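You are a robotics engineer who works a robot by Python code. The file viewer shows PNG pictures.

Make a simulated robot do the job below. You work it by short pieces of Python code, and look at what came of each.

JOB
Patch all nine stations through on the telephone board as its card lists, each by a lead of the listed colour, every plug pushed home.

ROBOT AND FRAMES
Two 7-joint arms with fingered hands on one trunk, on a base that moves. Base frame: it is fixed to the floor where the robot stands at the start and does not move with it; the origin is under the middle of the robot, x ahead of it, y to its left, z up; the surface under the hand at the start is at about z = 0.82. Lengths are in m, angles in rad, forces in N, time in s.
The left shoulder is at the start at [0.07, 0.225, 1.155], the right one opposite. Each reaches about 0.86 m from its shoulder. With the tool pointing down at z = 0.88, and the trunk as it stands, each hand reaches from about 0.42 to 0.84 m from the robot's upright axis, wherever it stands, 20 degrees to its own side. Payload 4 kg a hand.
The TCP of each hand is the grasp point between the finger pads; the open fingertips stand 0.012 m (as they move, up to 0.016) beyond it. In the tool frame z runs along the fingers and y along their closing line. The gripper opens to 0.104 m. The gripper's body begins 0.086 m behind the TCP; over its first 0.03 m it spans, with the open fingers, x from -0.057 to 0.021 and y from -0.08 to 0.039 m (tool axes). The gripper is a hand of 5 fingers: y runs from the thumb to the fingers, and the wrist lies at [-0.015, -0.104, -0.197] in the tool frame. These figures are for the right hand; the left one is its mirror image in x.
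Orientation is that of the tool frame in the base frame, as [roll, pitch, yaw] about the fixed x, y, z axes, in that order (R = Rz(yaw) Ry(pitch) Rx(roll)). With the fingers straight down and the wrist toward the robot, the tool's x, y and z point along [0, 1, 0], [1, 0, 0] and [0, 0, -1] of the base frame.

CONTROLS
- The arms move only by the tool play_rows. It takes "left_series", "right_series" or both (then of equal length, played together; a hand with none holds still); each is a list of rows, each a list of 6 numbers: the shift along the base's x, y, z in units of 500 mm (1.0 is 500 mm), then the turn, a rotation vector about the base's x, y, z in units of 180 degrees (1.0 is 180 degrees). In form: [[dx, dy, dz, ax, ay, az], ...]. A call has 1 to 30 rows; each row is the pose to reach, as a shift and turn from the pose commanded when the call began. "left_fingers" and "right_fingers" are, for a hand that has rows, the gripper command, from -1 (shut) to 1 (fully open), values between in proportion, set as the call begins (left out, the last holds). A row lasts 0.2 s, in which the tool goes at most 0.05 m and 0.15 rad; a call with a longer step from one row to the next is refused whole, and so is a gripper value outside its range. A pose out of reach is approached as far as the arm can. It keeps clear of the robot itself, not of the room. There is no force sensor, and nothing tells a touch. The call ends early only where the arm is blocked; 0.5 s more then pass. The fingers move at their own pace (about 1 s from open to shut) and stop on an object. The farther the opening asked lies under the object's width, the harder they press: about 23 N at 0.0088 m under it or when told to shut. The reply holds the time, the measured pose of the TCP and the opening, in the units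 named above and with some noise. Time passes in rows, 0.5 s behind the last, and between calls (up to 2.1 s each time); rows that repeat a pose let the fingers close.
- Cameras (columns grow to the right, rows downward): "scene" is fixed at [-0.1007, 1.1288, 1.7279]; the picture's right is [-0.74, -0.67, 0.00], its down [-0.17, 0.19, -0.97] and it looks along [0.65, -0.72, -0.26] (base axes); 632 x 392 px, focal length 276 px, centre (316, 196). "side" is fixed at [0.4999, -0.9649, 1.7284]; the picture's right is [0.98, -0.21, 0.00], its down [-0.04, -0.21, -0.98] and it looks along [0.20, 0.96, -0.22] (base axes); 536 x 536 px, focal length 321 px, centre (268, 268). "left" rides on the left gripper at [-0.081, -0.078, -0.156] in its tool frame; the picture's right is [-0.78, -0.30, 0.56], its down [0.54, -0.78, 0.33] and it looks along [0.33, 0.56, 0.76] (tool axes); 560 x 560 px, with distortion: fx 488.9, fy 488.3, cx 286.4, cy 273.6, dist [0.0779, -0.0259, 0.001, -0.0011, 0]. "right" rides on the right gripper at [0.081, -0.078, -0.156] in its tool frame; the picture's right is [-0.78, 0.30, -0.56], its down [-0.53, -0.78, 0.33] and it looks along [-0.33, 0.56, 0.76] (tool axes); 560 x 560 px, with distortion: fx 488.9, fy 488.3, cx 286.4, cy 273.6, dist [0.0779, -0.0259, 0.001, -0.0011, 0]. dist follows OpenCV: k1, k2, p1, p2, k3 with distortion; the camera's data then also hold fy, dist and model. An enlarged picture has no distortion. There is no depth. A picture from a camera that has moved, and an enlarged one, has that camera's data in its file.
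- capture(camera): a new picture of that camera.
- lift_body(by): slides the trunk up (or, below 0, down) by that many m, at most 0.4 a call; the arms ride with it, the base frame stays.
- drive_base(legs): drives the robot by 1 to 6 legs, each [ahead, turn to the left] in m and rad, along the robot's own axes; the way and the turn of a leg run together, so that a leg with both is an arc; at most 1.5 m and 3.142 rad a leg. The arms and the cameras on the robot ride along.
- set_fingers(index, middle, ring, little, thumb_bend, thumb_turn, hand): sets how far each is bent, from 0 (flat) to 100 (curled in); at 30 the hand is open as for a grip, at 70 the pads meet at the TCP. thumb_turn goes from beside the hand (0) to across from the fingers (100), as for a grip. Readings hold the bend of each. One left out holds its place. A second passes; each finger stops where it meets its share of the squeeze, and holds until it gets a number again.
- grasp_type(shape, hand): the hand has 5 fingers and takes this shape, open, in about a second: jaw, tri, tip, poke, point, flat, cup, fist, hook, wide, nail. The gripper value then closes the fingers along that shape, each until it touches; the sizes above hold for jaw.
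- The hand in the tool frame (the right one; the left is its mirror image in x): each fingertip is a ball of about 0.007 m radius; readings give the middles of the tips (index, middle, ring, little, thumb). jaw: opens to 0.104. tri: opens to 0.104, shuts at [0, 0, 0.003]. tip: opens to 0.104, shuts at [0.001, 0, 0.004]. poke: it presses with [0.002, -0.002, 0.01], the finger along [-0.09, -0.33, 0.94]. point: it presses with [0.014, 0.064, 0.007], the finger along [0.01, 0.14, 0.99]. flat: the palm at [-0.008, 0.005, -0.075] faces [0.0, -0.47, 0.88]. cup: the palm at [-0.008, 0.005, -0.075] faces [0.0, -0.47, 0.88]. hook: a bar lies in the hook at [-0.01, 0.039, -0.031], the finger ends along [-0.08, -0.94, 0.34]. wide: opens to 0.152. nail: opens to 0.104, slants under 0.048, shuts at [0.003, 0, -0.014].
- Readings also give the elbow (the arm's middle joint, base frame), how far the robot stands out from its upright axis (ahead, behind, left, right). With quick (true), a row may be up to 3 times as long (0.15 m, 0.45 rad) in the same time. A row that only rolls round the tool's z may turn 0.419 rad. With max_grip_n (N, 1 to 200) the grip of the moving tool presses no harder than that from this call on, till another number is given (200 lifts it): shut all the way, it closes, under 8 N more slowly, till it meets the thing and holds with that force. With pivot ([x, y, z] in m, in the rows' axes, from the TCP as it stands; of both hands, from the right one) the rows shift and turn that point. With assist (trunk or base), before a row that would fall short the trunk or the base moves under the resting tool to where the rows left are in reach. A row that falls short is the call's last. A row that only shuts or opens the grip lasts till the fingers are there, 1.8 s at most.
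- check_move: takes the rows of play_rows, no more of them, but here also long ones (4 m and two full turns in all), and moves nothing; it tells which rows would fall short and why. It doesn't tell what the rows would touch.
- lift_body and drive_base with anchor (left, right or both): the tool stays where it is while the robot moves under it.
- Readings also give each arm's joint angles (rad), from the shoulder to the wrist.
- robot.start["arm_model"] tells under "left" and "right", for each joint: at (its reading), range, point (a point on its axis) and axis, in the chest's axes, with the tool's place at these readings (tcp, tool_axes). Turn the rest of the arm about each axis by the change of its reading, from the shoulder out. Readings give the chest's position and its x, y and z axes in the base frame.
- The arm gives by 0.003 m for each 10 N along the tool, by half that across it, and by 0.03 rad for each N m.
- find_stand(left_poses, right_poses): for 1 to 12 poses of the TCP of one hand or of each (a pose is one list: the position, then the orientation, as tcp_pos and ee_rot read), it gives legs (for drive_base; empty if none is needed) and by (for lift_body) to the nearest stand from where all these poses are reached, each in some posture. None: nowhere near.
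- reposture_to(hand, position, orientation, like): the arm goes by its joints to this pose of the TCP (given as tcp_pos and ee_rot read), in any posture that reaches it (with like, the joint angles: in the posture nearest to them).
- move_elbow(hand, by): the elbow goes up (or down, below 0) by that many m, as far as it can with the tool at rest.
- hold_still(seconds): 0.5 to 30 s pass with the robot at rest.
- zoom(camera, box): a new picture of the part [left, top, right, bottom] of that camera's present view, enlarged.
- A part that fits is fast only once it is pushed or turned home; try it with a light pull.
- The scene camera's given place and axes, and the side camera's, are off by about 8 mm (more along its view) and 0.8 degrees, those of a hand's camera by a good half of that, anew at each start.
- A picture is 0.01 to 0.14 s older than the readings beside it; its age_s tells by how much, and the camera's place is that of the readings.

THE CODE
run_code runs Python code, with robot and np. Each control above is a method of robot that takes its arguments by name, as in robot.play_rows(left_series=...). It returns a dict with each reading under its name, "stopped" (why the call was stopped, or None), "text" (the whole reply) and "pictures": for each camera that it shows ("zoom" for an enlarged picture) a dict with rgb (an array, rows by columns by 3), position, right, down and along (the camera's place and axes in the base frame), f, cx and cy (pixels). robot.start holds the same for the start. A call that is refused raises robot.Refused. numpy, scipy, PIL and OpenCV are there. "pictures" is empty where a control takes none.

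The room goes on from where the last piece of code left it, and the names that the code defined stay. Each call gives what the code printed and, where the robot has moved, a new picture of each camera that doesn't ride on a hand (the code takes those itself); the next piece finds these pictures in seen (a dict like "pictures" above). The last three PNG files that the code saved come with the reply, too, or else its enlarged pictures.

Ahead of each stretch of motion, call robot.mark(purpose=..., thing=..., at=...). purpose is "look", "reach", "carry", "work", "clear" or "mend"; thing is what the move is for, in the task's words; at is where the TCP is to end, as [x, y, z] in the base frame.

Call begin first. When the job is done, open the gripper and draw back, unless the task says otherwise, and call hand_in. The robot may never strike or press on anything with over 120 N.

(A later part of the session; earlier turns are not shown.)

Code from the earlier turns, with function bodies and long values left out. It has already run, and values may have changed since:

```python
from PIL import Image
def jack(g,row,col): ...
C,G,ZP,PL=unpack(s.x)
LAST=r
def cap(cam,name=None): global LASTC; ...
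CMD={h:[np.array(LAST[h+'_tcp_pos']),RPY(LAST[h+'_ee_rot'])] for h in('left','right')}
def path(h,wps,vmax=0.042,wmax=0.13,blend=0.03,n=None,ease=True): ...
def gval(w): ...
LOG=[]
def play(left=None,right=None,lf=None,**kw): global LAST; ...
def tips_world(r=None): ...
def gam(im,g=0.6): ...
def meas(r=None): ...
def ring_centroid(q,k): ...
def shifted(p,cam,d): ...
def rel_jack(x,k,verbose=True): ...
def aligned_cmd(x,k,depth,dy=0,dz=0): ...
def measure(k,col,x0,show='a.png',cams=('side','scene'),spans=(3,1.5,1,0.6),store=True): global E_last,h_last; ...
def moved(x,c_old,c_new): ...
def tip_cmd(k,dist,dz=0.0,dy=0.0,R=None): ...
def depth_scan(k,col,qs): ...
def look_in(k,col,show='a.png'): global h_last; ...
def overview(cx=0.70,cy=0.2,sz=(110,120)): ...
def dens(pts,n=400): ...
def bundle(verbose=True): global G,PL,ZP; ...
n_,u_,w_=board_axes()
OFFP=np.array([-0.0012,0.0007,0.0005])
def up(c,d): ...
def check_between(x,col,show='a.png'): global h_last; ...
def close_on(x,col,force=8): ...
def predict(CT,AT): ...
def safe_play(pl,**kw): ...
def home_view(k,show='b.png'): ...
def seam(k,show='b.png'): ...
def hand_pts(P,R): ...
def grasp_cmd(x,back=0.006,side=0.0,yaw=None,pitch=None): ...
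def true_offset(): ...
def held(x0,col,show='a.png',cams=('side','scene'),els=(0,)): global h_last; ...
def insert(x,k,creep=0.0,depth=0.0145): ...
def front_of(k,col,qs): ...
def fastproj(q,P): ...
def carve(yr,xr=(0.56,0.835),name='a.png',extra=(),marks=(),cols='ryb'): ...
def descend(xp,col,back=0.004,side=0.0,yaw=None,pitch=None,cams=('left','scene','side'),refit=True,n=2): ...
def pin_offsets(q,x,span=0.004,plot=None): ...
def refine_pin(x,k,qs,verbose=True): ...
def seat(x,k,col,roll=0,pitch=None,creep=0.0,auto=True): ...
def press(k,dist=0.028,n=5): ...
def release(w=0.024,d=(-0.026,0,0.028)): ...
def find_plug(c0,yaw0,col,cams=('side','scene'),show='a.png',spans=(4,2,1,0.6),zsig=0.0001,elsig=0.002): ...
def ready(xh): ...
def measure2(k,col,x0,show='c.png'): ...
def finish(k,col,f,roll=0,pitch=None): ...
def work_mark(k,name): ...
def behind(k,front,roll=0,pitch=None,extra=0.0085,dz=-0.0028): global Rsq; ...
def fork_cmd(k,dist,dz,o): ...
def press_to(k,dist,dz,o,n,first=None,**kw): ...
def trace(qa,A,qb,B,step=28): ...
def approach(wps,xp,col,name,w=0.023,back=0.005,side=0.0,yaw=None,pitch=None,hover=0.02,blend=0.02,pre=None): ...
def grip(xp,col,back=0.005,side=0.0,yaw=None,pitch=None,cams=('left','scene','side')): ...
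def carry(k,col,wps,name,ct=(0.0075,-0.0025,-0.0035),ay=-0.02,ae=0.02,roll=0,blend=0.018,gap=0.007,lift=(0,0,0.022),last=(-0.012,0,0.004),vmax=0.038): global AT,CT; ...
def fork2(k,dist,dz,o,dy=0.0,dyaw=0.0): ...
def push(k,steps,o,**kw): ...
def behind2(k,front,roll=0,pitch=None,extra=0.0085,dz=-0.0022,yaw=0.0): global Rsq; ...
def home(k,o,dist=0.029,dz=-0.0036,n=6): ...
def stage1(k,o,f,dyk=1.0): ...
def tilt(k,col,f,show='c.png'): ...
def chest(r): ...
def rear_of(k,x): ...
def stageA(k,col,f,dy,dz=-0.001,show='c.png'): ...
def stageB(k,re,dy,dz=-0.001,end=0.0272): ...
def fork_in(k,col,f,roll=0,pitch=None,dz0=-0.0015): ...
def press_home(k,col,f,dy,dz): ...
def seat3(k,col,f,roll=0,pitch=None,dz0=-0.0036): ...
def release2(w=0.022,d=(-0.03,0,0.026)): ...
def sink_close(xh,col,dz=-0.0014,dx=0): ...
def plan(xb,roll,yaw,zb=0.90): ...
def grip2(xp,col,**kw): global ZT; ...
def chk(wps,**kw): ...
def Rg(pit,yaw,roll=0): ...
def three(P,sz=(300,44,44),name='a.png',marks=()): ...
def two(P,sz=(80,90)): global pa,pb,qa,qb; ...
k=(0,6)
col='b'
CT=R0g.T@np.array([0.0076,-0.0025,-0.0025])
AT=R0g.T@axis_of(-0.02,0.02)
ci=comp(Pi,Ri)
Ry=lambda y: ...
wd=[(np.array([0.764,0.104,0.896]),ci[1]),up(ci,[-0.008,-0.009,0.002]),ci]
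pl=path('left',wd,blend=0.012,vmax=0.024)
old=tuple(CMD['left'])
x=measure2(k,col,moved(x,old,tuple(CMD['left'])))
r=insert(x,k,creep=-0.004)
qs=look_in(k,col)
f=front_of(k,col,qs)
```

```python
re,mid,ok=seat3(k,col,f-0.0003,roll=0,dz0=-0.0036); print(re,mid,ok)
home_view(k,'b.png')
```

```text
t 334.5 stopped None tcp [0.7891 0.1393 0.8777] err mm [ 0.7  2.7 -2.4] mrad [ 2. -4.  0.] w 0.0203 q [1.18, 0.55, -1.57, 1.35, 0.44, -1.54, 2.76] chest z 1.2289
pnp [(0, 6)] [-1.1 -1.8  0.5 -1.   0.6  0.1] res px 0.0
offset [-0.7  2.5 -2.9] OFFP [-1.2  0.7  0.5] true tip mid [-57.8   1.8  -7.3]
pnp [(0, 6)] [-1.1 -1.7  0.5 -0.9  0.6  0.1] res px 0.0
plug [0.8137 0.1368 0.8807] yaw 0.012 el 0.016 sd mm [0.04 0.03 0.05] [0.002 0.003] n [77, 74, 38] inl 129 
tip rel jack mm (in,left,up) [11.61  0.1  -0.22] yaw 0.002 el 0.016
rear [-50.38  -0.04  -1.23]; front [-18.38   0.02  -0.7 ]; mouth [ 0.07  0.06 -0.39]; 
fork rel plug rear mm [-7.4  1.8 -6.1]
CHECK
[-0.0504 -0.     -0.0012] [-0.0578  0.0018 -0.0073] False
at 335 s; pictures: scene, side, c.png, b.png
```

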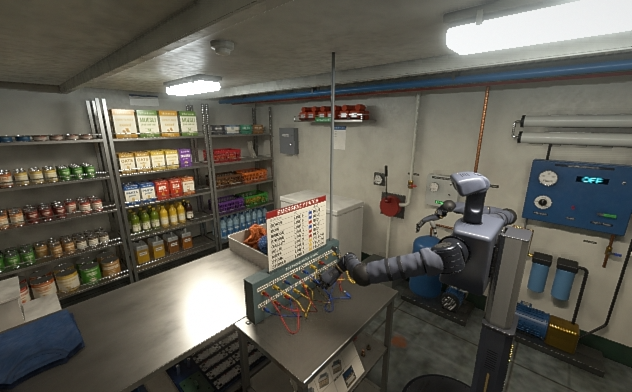

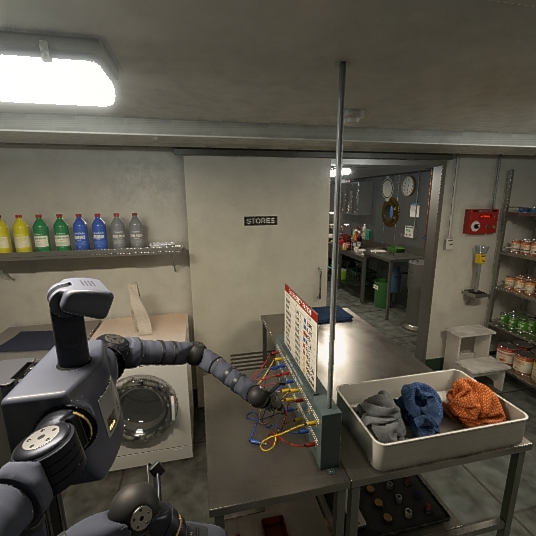

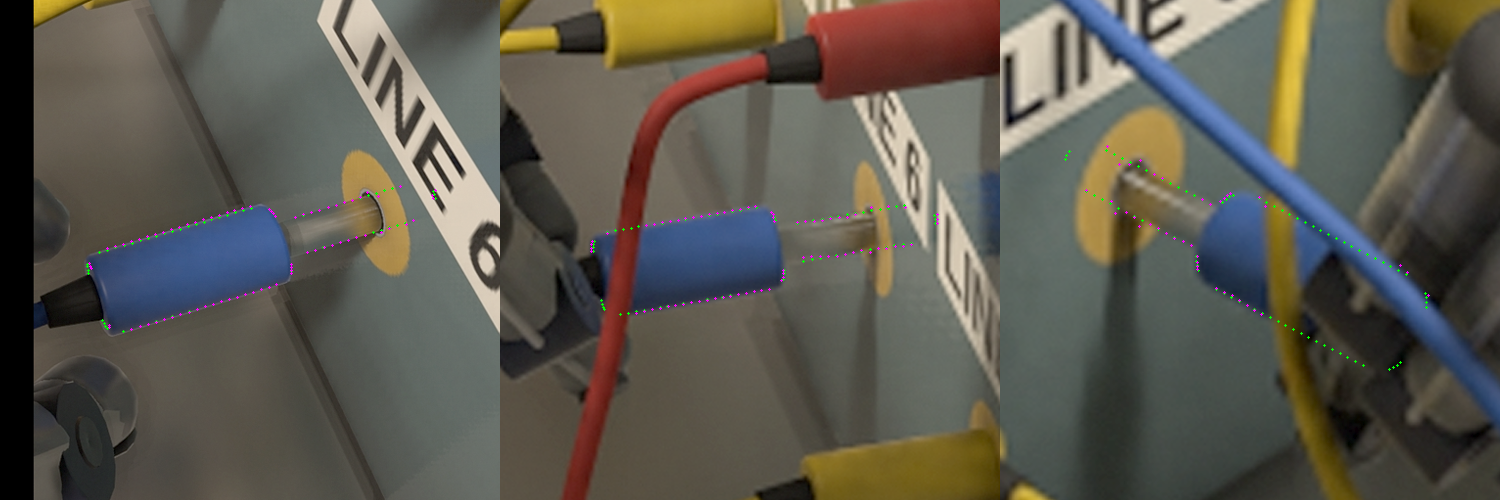

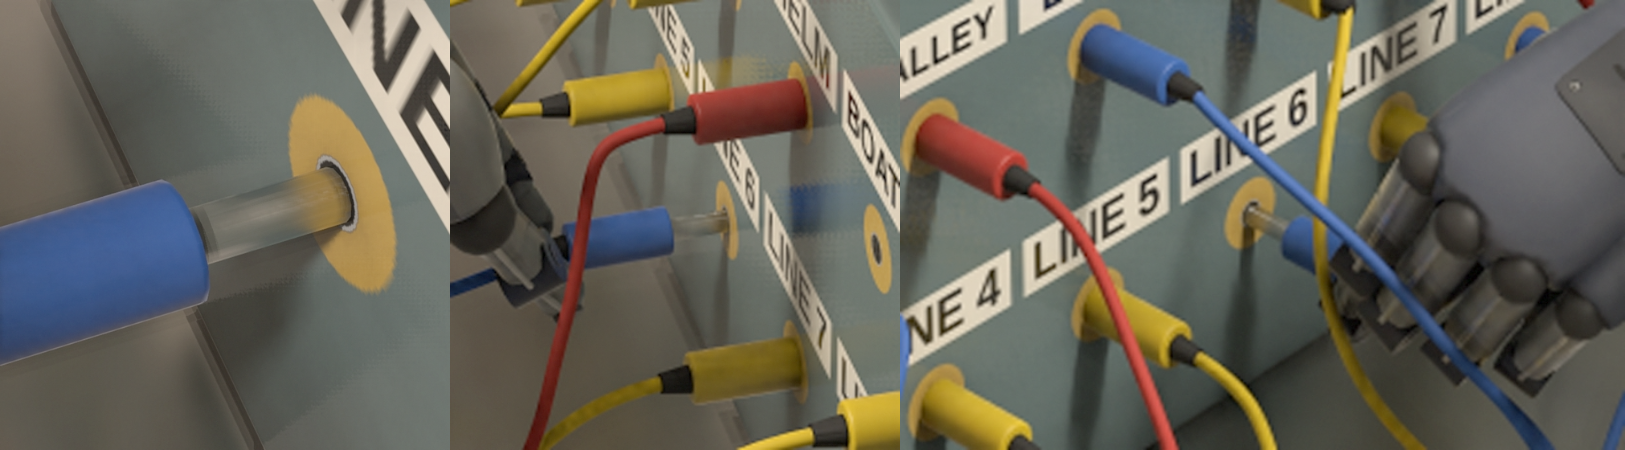

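```python
o=true_offset(); print(o, meas()[0]-CMD['left'][0])
for r_ in LOG[-40:]: print(r_['time_s'],r_['chest position'][2],end=' | ')
```

```text
pnp [(0, 6)] [-1.1 -1.8  0.5 -1.   0.6  0.1] res px 0.0
[-0.0007  0.0025 -0.0029] [ 0.0007  0.0027 -0.0024]
262.9 1.2357 | 266.6 1.2353 | 267.2 1.2353 | 268.6 1.2352 | 270.3 1.2352 | 272.2 1.2355 | 273.2 1.2339 | 274.5 1.2366 | 277.6 1.2363 | 279.3 1.2363 | 280.6 1.2364 | 283.3 1.2346 | 285.2 1.237 | 287.0 1.237 | 288.9 1.2351 | 291.0 1.2356 | 292.1 1.2356 | 292.6 1.2357 | 293.9 1.2351 | 296.8 1.2366 | 297.6 1.2347 | 298.7 1.2346 | 301.4 1.2353 | 302.8 1.2353 | 306.1 1.2362 | 306.9 1.2353 | 308.6 1.2353 | 311.1 1.229 | 315.1 1.2272 | 317.8 1.2308 | 320.3 1.2269 | 321.4 1.2264 | 323.7 1.232 | 324.6 1.2283 | 325.7 1.2283 | 328.7 1.23 | 330.4 1.2285 | 331.2 1.2312 | 332.9 1.2293 | 334.5 1.2289 |
at 335 s; pictures: 1868_zoom.png, 1869_zoom.png, 1870_zoom.png
```

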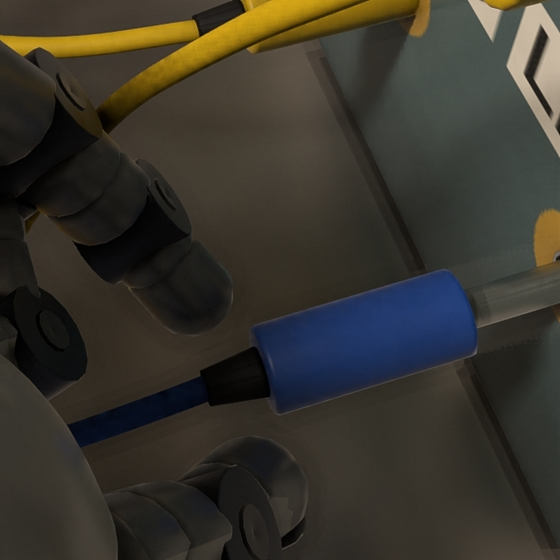

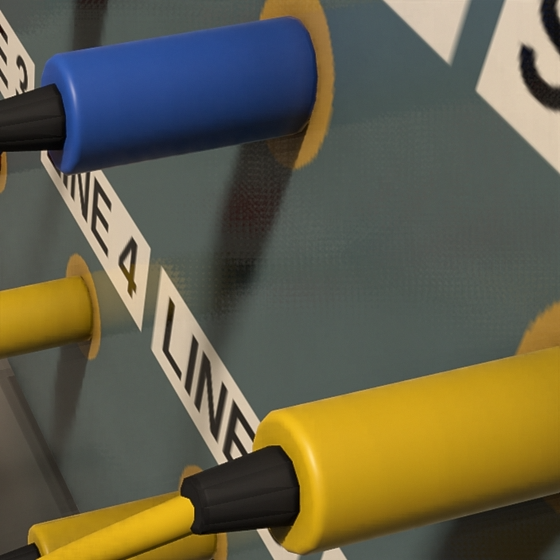

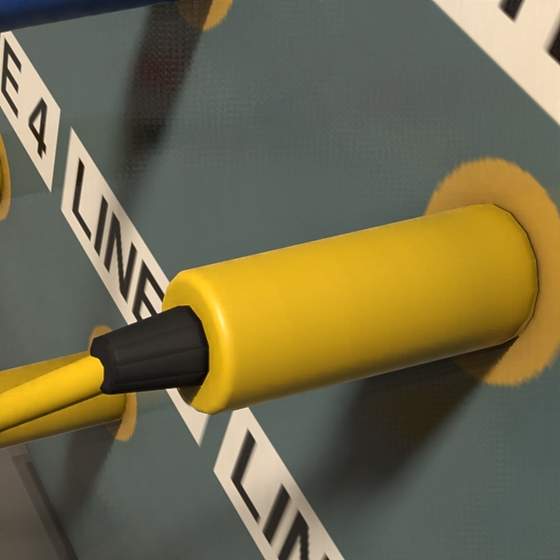

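```python
f=0.0184
r=play(left=[fork2(k,f+0.0402,-0.0012,OFFP,-0.001,0)])
o=true_offset(); mid=tips_world()[[0,4]].mean(0)-np.array(LAST['left_tcp_pos'])+CMD['left'][0]+o-jack(G,*k); print(np.round(o*1000,1),np.round(mid*1000,1),np.round((mid-re)*1000,1))
home_view(k,'b.png')
```

```text
t 335.1 stopped None tcp [0.7888 0.1378 0.8803] err mm [ 0.5  2.2 -2.2] mrad [ 2. -4.  0.] w 0.0203 q [1.18, 0.55, -1.57, 1.36, 0.45, -1.55, 2.76] chest z 1.2289
pnp [(0, 6), (0, 6)] [-1.   1.   0.2  0.4  0.4 -0.2] res px 0.2
[ 0.9  1.4 -2.4] [-56.3  -0.3  -4.4] [-6.  -0.3 -3.2]
at 335 s; pictures: scene, side, b.png
```

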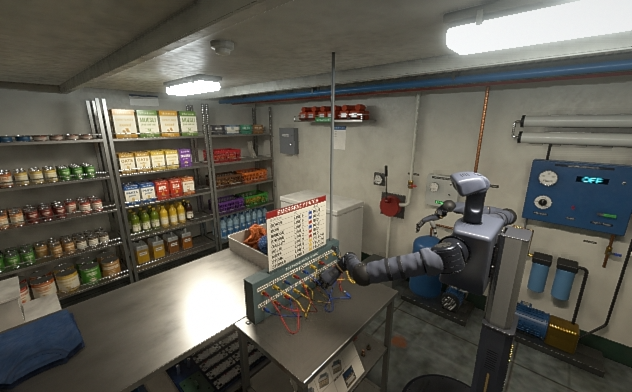

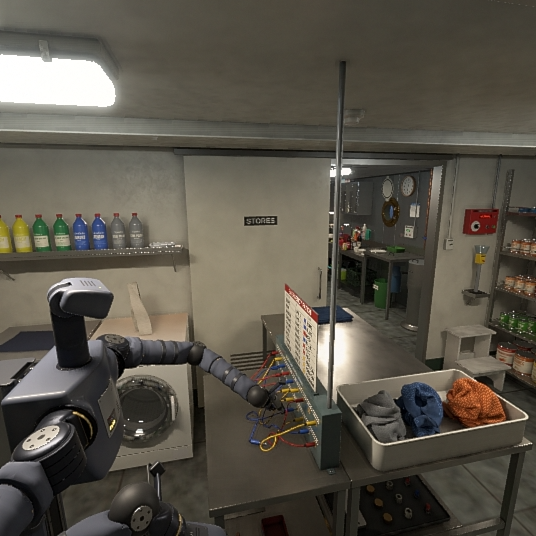

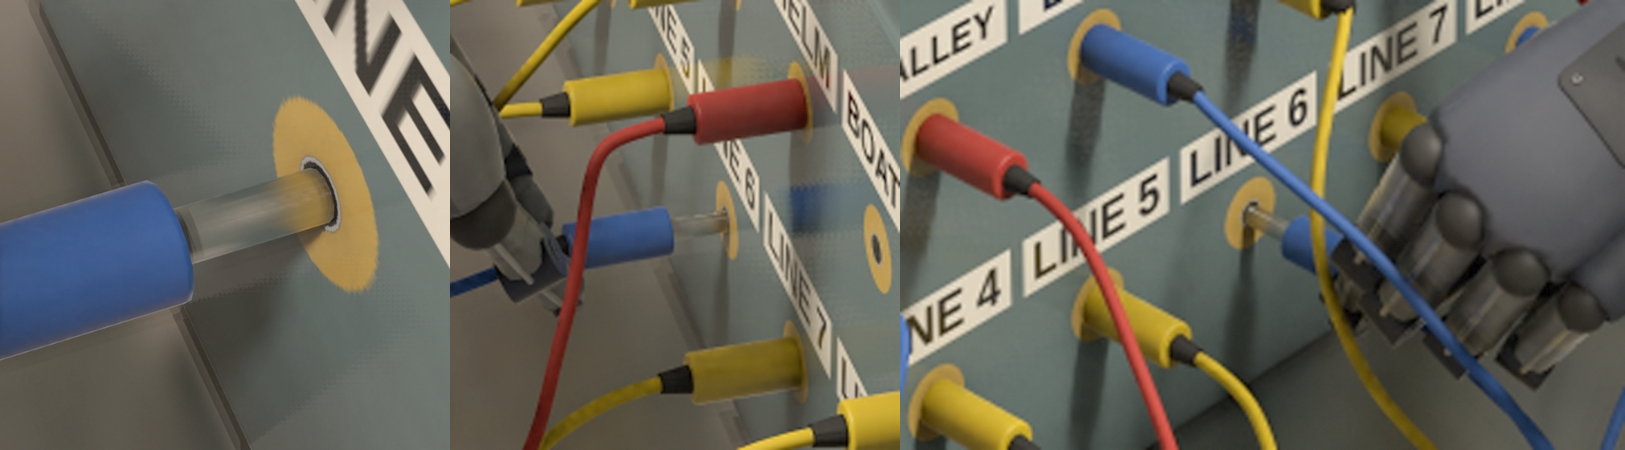

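```python
DYZ=(-0.0015,-0.0019)
re,ok=press_home(k,col,0.0184,*DYZ); print(re,ok)
home_view(k,'b.png')
```

```text
t 337.0 stopped None tcp [0.7928 0.1385 0.8846] err mm [-9.6  3.3  2.8] mrad [4. 2. 7.] w 0.0 q [1.19, 0.53, -1.56, 1.32, 0.45, -1.54, 2.74] chest z 1.2289
defl [-8.4  2.6  2.3] tips [[-50.6, 3.4, 0.7], [-53.8, -4.0, 1.5]]
pnp [(0, 6), (0, 6), (1, 5), (1, 6)] [-0.1  0.9 -0.4 -0.5 -0.5 -0.2] res px 0.3
plug [0.8159 0.1362 0.8791] yaw 0.026 el 0.067 sd mm [0.03 0.03 0.03] [0.002 0.002] n [61, 71, 65] inl 152 
tip rel jack mm (in,left,up) [13.72  0.07  0.6 ] yaw 0.016 el 0.067
rear [-48.13  -0.9   -3.56]; front [-16.21  -0.4   -1.41]; mouth [-0.72 -0.15 -0.37]; 
fork over plug mm 4.7 ok False
[-0.0481 -0.0009 -0.0036] False
at 337 s; pictures: scene, side, c.png, b.png
```

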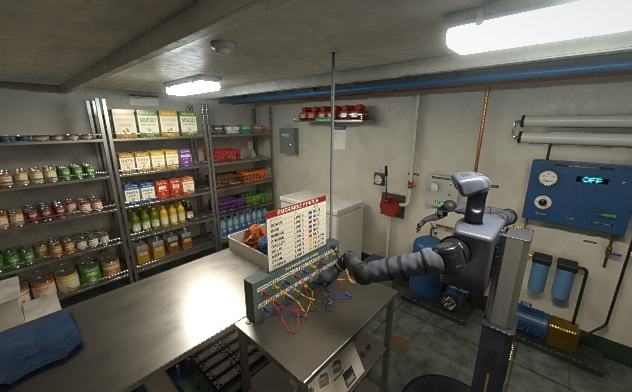

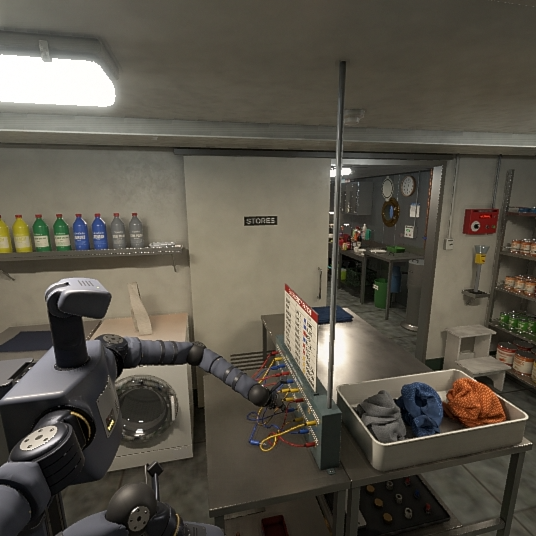

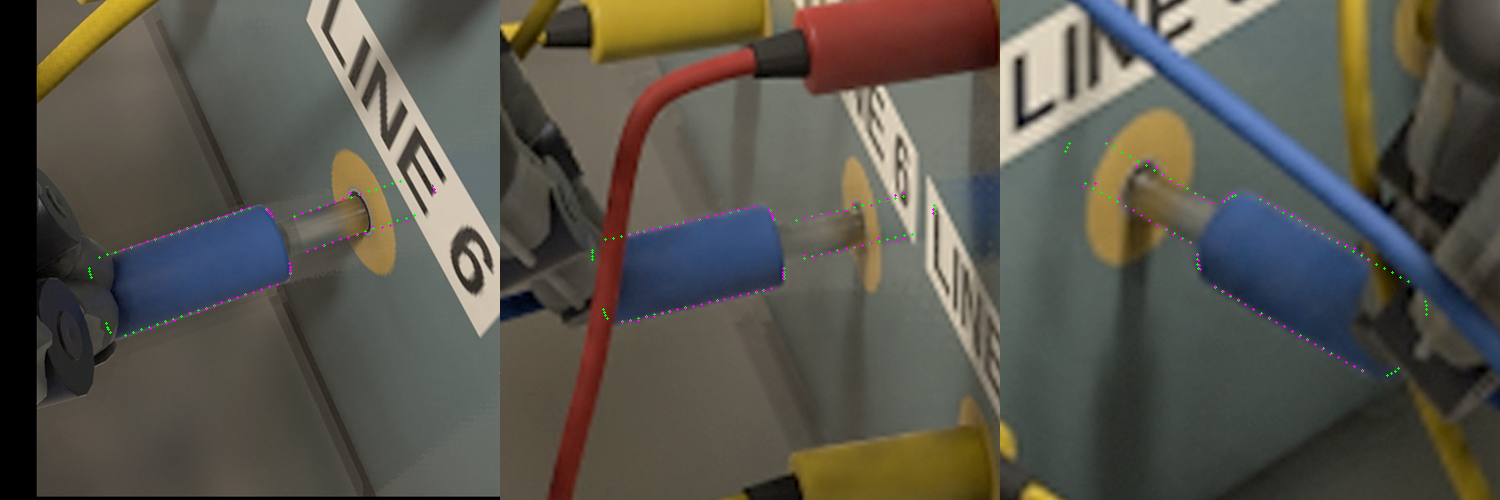

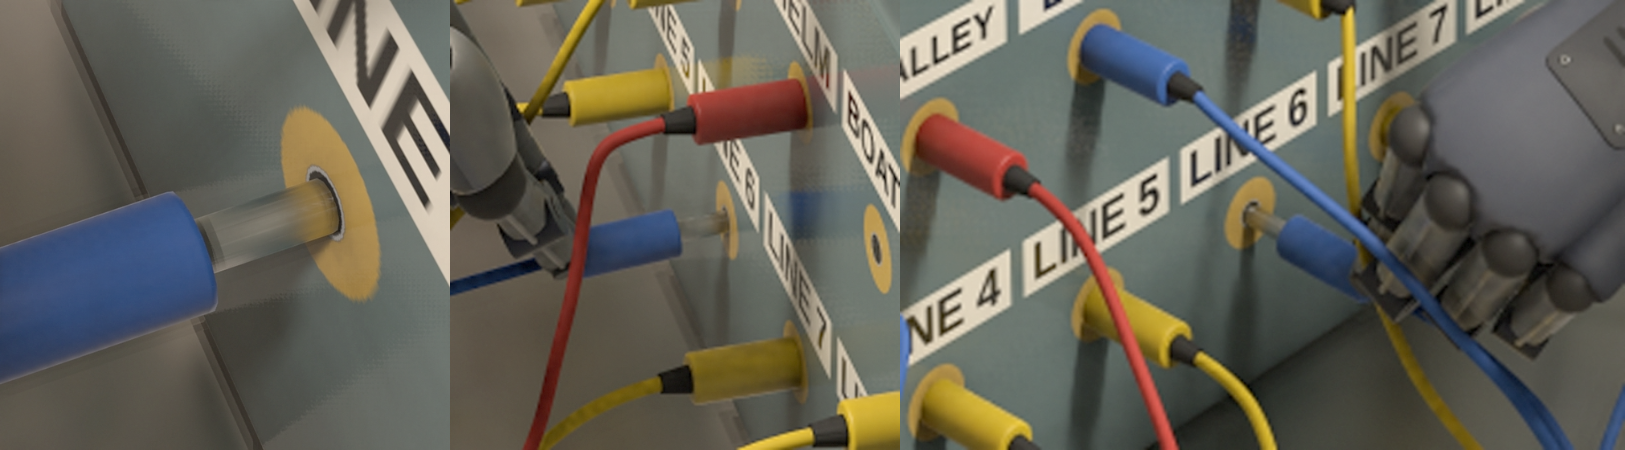

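```python
robot.mark(purpose='mend',thing='blue plug bound in LINE 6: reset the fingers',at=(jack(G,*k)+[-0.06,0,0]).tolist())
tg=fork2(k,0.0162+0.032+0.009,-0.003,OFFP,-0.001,0)
r=play(left=[fork2(k,0.054,-0.001,OFFP,-0.001,0),tg,tg],lf=gval(0.016))
o=true_offset(); mid=tips_world()[[0,4]].mean(0)-np.array(LAST['left_tcp_pos'])+CMD['left'][0]+o-jack(G,*k)
xt=tilt(k,col,0.0165); re=rear_of(k,xt); print(np.round(o*1000,1),np.round(mid*1000,1),'rel',np.round((mid-re)*1000,1))
h=cap('left'); Image.fromarray(gam(h['rgb'],0.7)).resize((800,800)).save('a.png')
```

```text
t 338.3 stopped None tcp [0.7879 0.1376 0.8803] err mm [-1.8  2.  -0.4] mrad [ 1. -5.  1.] w 0.0205 q [1.19, 0.55, -1.58, 1.35, 0.45, -1.54, 2.77] chest z 1.2304
pnp [(0, 6), (0, 6)] [-0.6 -1.   0.3 -0.4  0.3  0.1] res px 0.1
pnp [(0, 6)] [-0.6 -1.   0.3 -0.4  0.3  0.1] res px 0.0
plug [0.8159 0.1366 0.8805] yaw 0.012 el 0.027 sd mm [0.03 0.03 0.04] [0.002 0.003] n [76, 74, 44] inl 142 
tip rel jack mm (in,left,up) [13.77 -0.1   0.16] yaw 0.002 el 0.027
rear [-48.21  -0.22  -1.54]; front [-16.22  -0.16  -0.66]; mouth [ 0.27 -0.12 -0.21]; 
[-2.4  1.9 -0.6] [-58.9   0.2  -4.2] rel [-10.7   0.4  -2.7]
at 338 s; pictures: scene, side, c.png, a.png
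```

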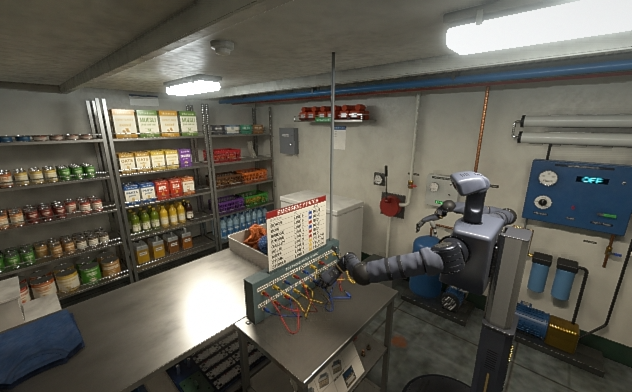

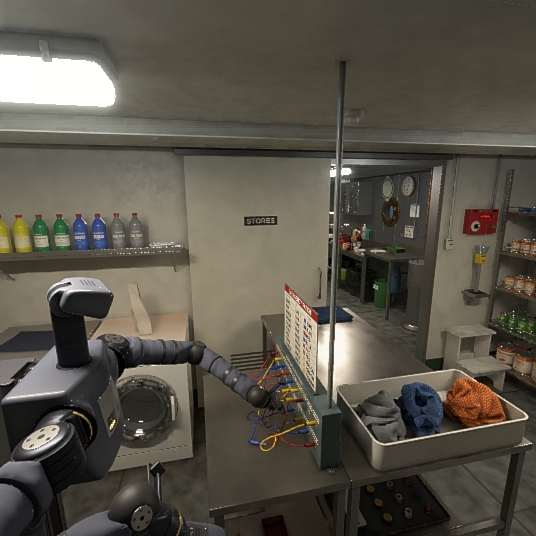

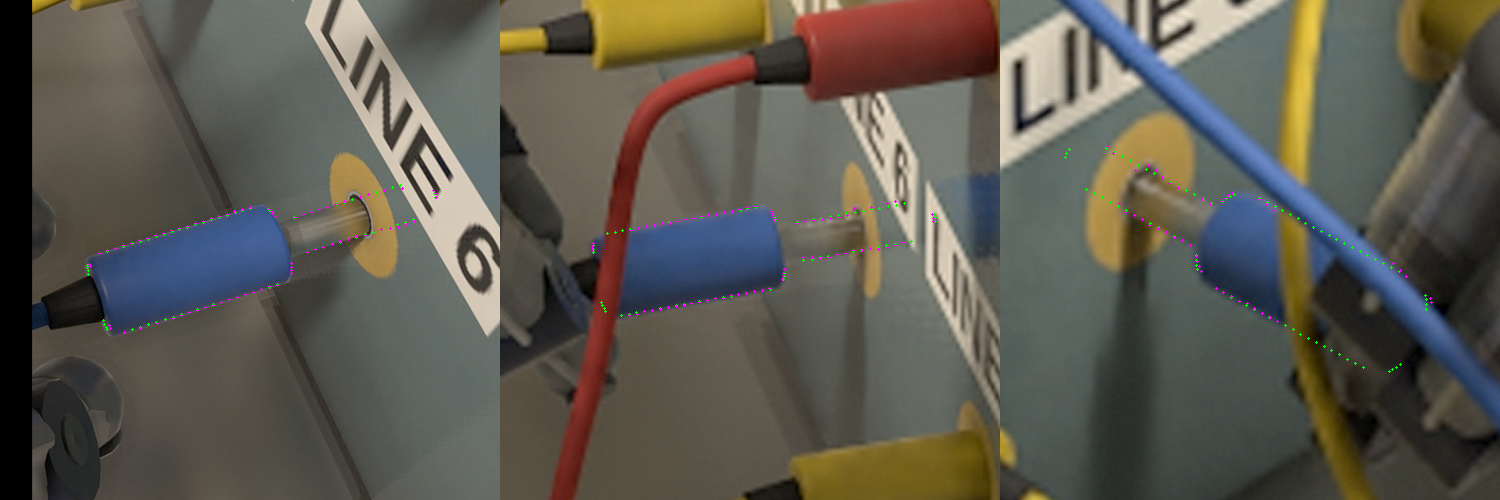

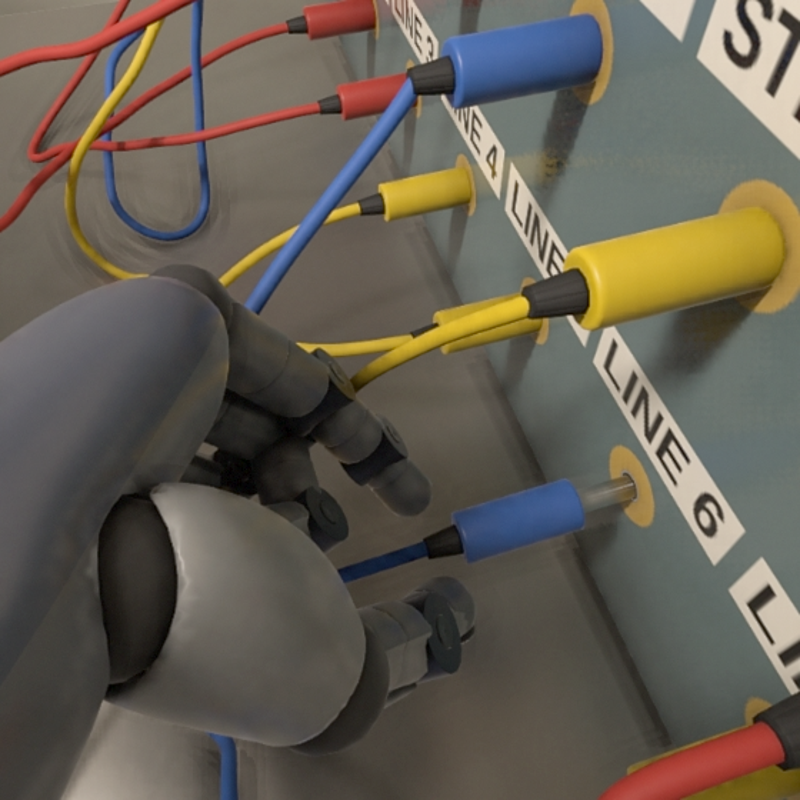

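```python
work_mark(k,'blue plug home in LINE 6')
push(k,[(0.056,-0.0045,-0.001,0),(0.0545,-0.0048,-0.0012,0),(0.049,-0.005,-0.0016,0),(0.0445,-0.005,-0.0018,0)],OFFP,lf=gval(0.002),max_grip_n=23)
t=tips_world()[[0,4]]-jack(G,*k); xt=tilt(k,col,-t[0]@n_-0.035); re=rear_of(k,xt); print(re, t[:,2].mean()-re[2])
```

```text
t 339.6 stopped None tcp [0.7972 0.1383 0.877 ] err mm [-5.2  3.3 -1.7] mrad [2. 3. 7.] w 0.0024 q [1.19, 0.51, -1.58, 1.29, 0.46, -1.52, 2.75] chest z 1.2303
defl [-4.   2.6 -2.2] tips [[-47.6, 4.2, -6.1], [-49.7, -5.3, -4.9]]
pnp [(0, 6), (1, 6)] [-0.5 -0.4 -0.5 -1.   0.4  1. ] res px 0.1
plug [0.821  0.1366 0.8825] yaw 0.019 el -0.020 sd mm [0.03 0.02 0.03] [0.002 0.002] n [81, 65, 41] inl 140 
tip rel jack mm (in,left,up) [18.92  0.12 -0.04] yaw 0.009 el -0.020
rear [-43.07  -0.45   1.2 ]; front [-11.07  -0.16   0.56]; mouth [ 1.49 -0.04  0.31]; 
[-0.0431 -0.0004  0.0012] -0.0066846855055544
at 340 s; pictures: scene, side, c.png
```

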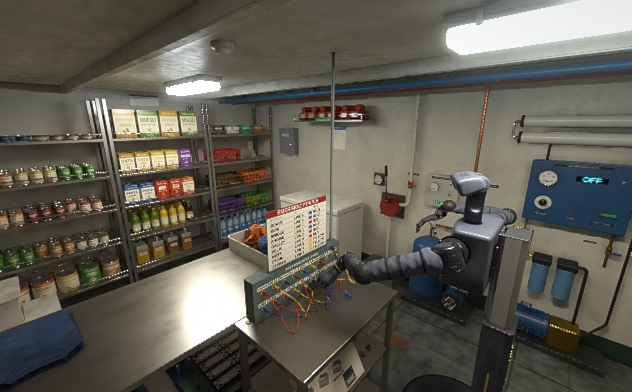

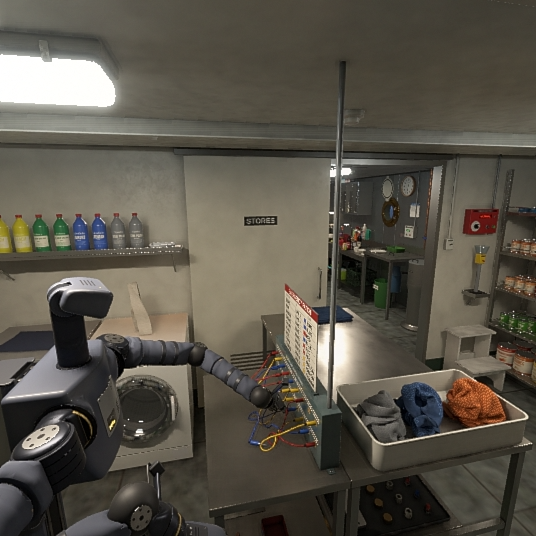

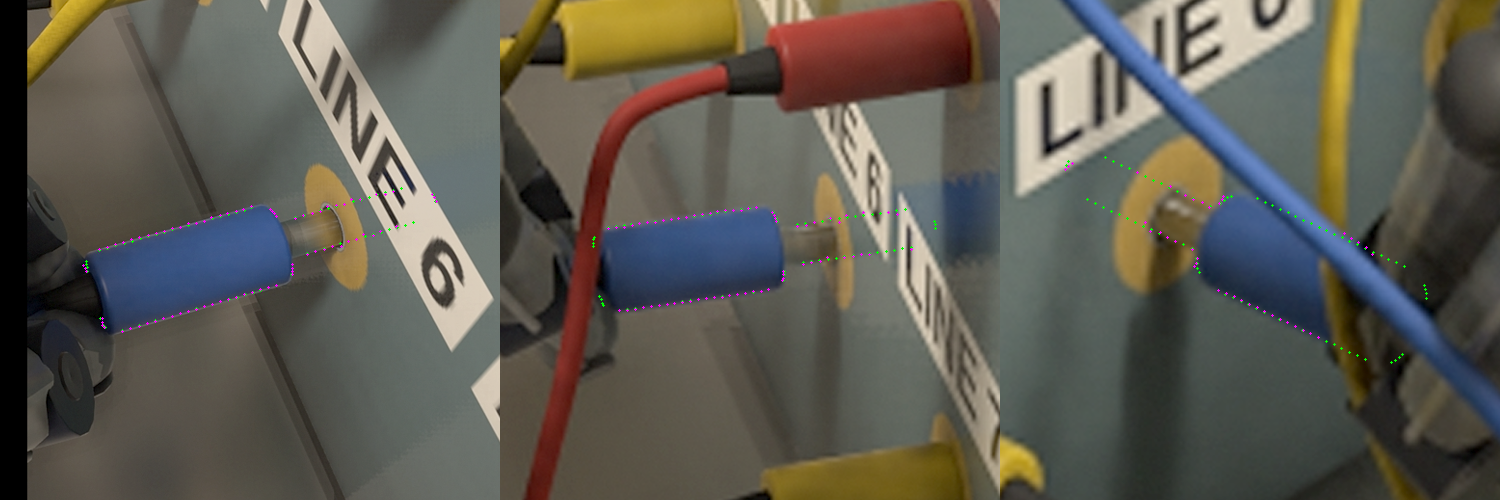

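```python
push(k,[(0.039,-0.0047,-0.0019,0),(0.033,-0.0045,-0.002,0),(0.0275,-0.0045,-0.002,0)],OFFP); seam(k,'c.png'); home_view(k,'b.png')
```

```text
t 340.8 stopped None tcp [0.8083 0.1385 0.8742] err mm [-11.1   3.6  -5. ] mrad [ 1. 11.  9.] w 0.0001 q [1.19, 0.48, -1.57, 1.21, 0.46, -1.49, 2.71] chest z 1.2307
defl [-9.9  2.9 -5.5] tips [[-36.6, 2.8, -9.0], [-41.9, -2.1, -9.2]]
px/mm 16.4
at 341 s; pictures: scene, side, c.png, b.png
```

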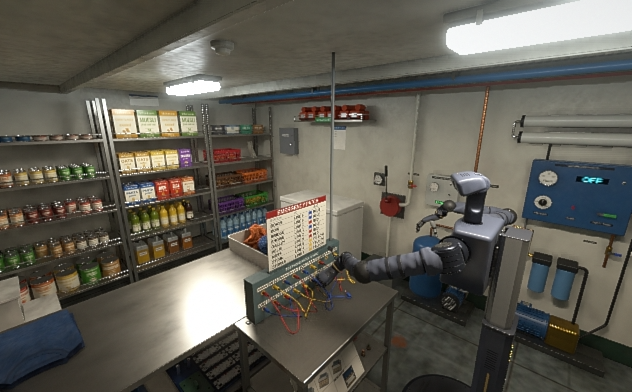

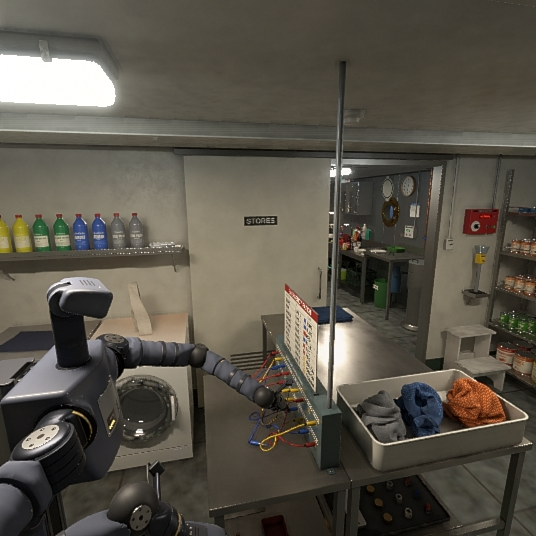

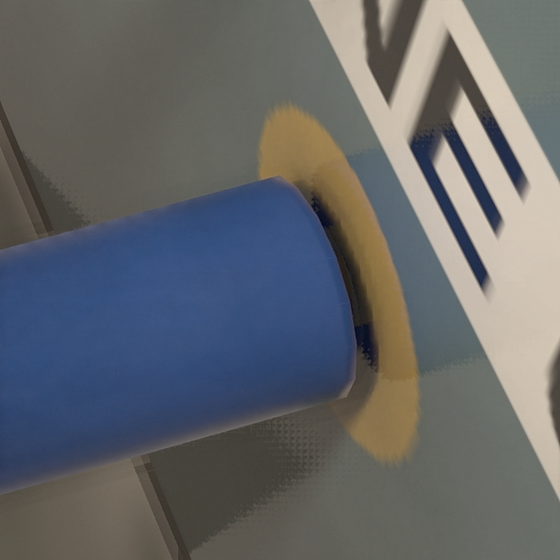

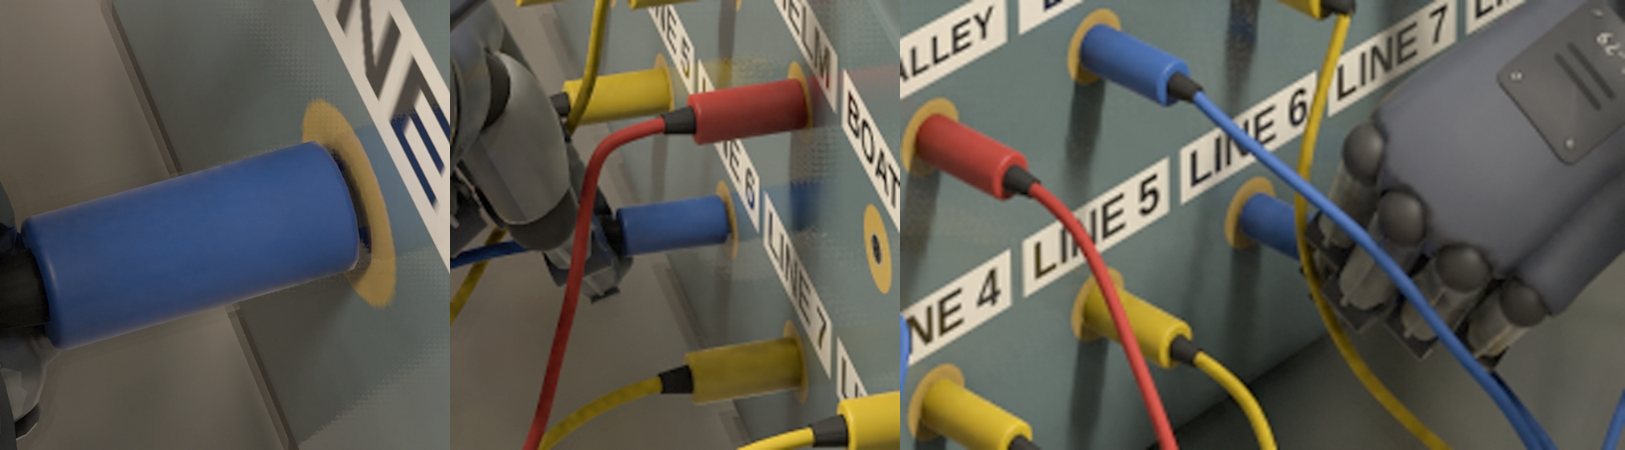

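```python
robot.mark(purpose='mend',thing='blue plug 2 mm short in LINE 6: reset the fingers',at=(jack(G,*k)+[-0.046,0,0]).tolist())
tg=fork2(k,0.0425,-0.0022,OFFP,-0.0012,0)
r=play(left=[fork2(k,0.039,-0.007,OFFP,-0.0015,0),fork2(k,0.043,-0.005,OFFP,-0.0012,0),tg],lf=gval(0.014))
o=true_offset(); mid=tips_world()[[0,4]].mean(0)-np.array(LAST['left_tcp_pos'])+CMD['left'][0]+o-jack(G,*k)
xt=tilt(k,col,0.002); re=rear_of(k,xt); print(np.round(o*1000,1),np.round(mid*1000,1),'rel',np.round((mid-re)*1000,1))
seam(k,'b.png')
```

```text
t 342.6 stopped None tcp [0.8049 0.1353 0.8821] err mm [ 0.5 -0.3  0.6] mrad [ 1. -4.  2.] w 0.0157 q [1.19, 0.51, -1.56, 1.27, 0.45, -1.52, 2.73] chest z 1.2312
pnp [(0, 6), (1, 6)] [-0.4 -0.5 -0.1 -0.4  0.3  0.3] res px 0.0
pnp [(0, 6), (1, 6)] [-0.5 -0.4 -0.2 -0.4  0.3  0.3] res px 0.0
plug [0.8306 0.1371 0.882 ] yaw 0.002 el 0.003 sd mm [0.05 0.04 0.05] [0.003 0.004] n [46, 64, 40] inl 115 
tip rel jack mm (in,left,up) [28.49 -0.23  0.52] yaw -0.008 el 0.003
rear [-33.48   0.24   0.31]; front [-1.48 -0.    0.41]; mouth [ 0.52 -0.02  0.42]; 
[-0.  -0.3  0.2] [-41.2  -2.7  -2.6] rel [-7.7 -3.  -2.9]
px/mm 15.5
at 343 s; pictures: scene, side, c.png, b.png
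```

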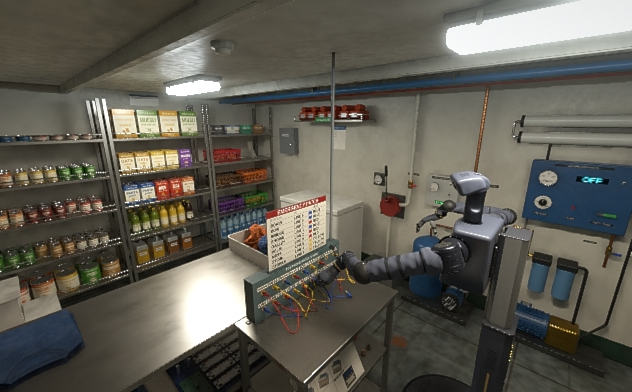

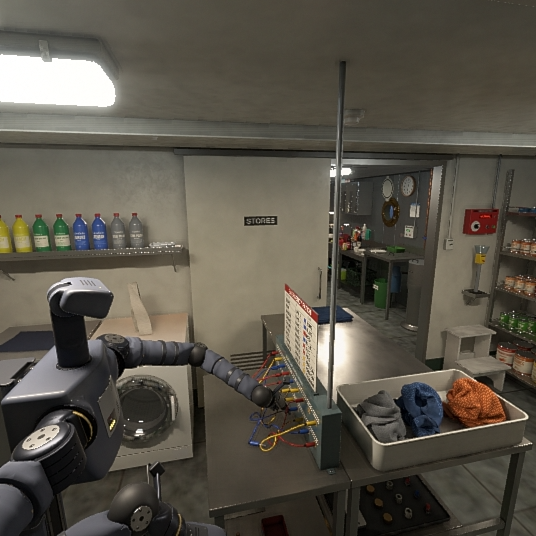

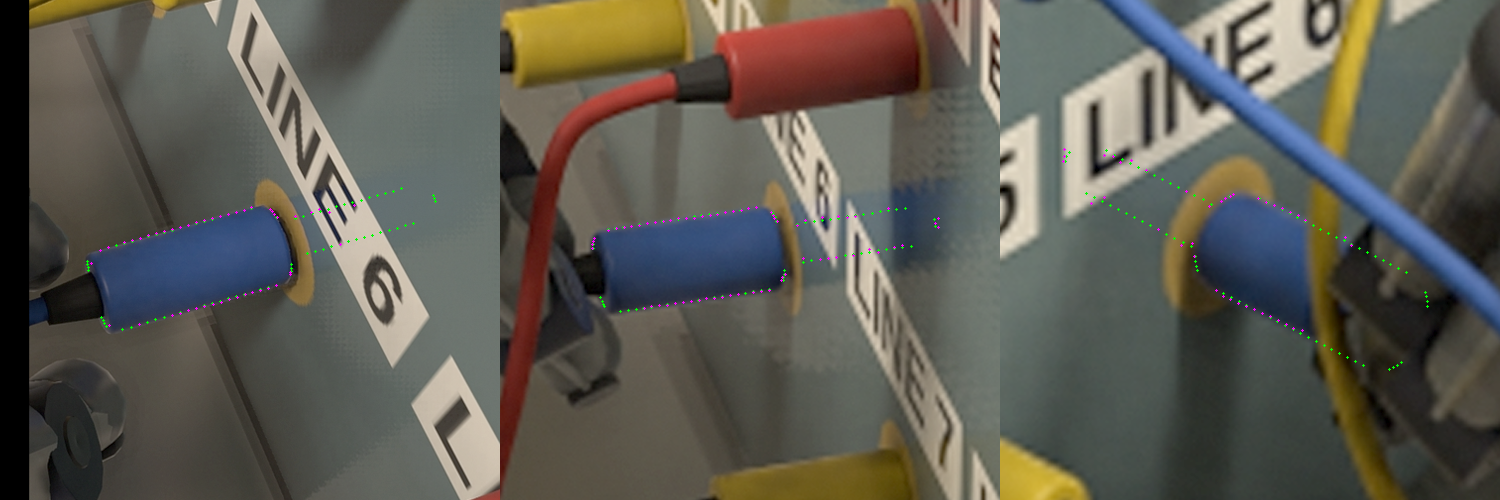

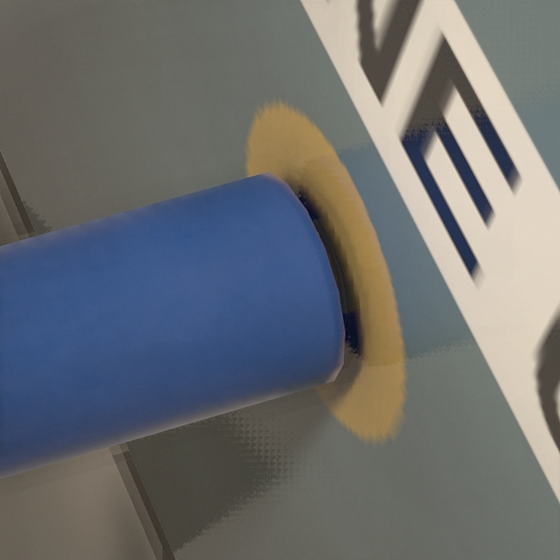

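```python
work_mark(k,'blue plug home in LINE 6')
push(k,[(0.0415,-0.0024,0.0005,0),(0.040,-0.0026,0.0005,0),(0.034,-0.003,-0.0005,0),(0.027,-0.003,-0.0013,0)],OFFP,lf=gval(0.002),max_grip_n=23)
seam(k,'c.png'); home_view(k,'b.png')
```

```text
t 343.9 stopped None tcp [0.8097 0.1385 0.878 ] err mm [-10.2   2.9  -2.7] mrad [ 0.  5. 10.] w 0.0025 q [1.19, 0.48, -1.55, 1.21, 0.45, -1.49, 2.7] chest z 1.2305
defl [-9.   2.2 -3.2] tips [[-34.8, 8.6, -6.2], [-39.7, -5.8, -6.7]]
px/mm 16.0
at 344 s; pictures: scene, side, c.png, b.png
```

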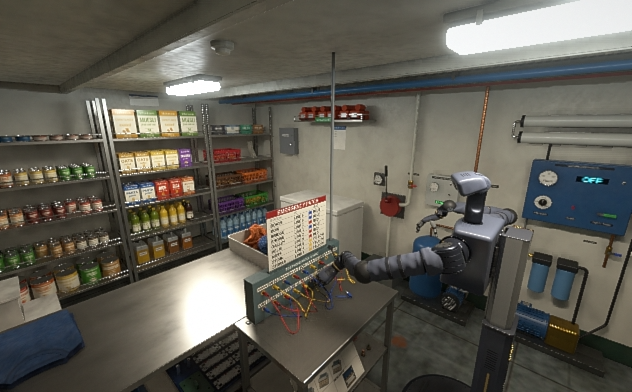

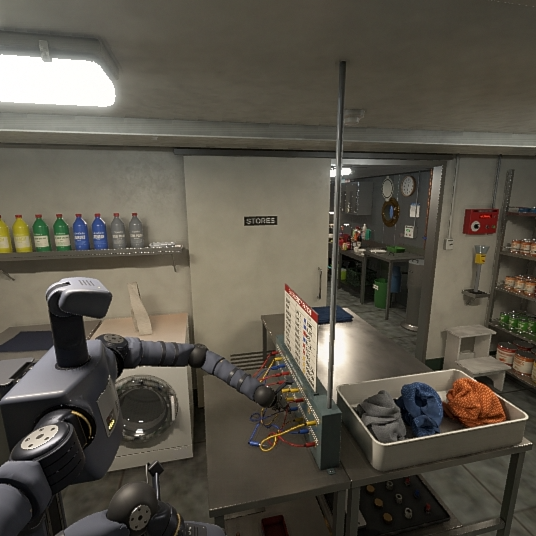

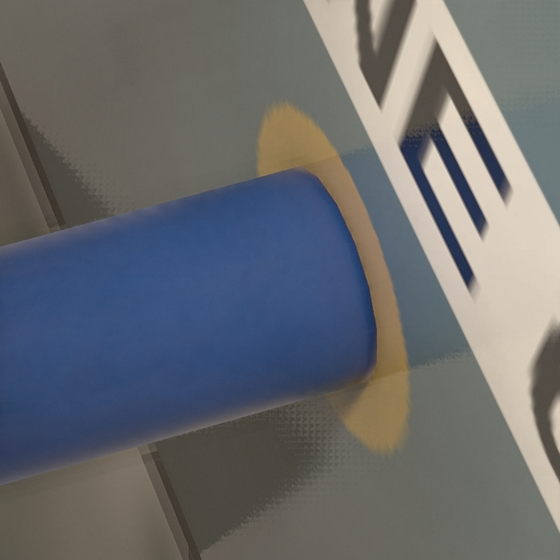

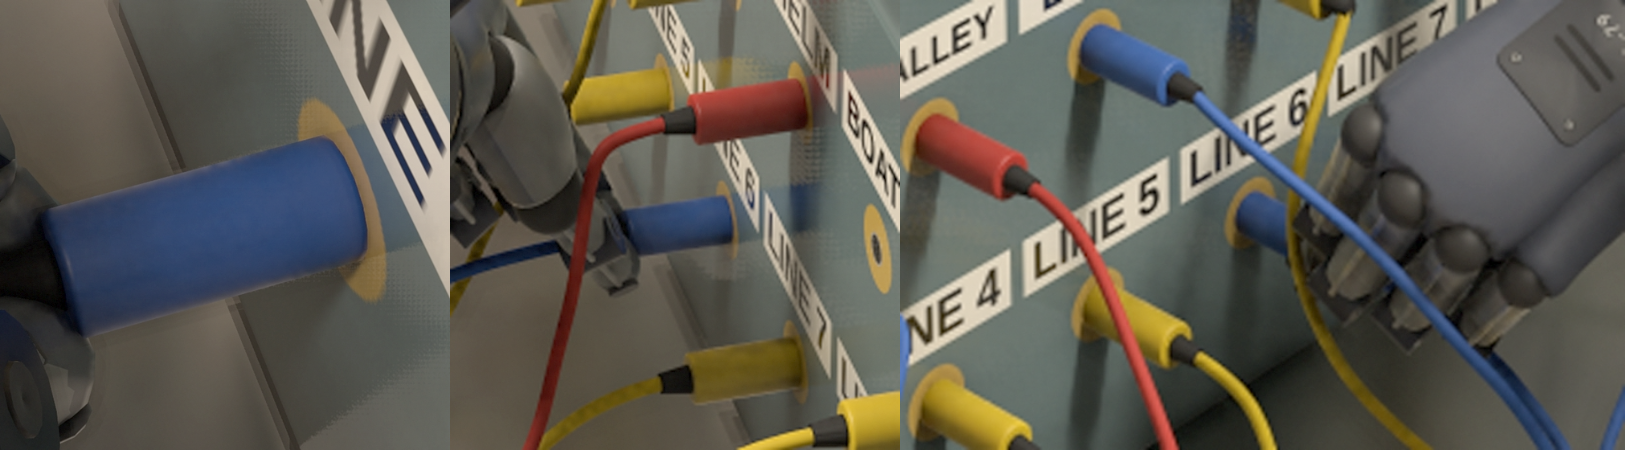

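```python
two([0.69,0.09,0.86],(84,84))
```

```text
at 344 s; pictures: a.png, b.png
```

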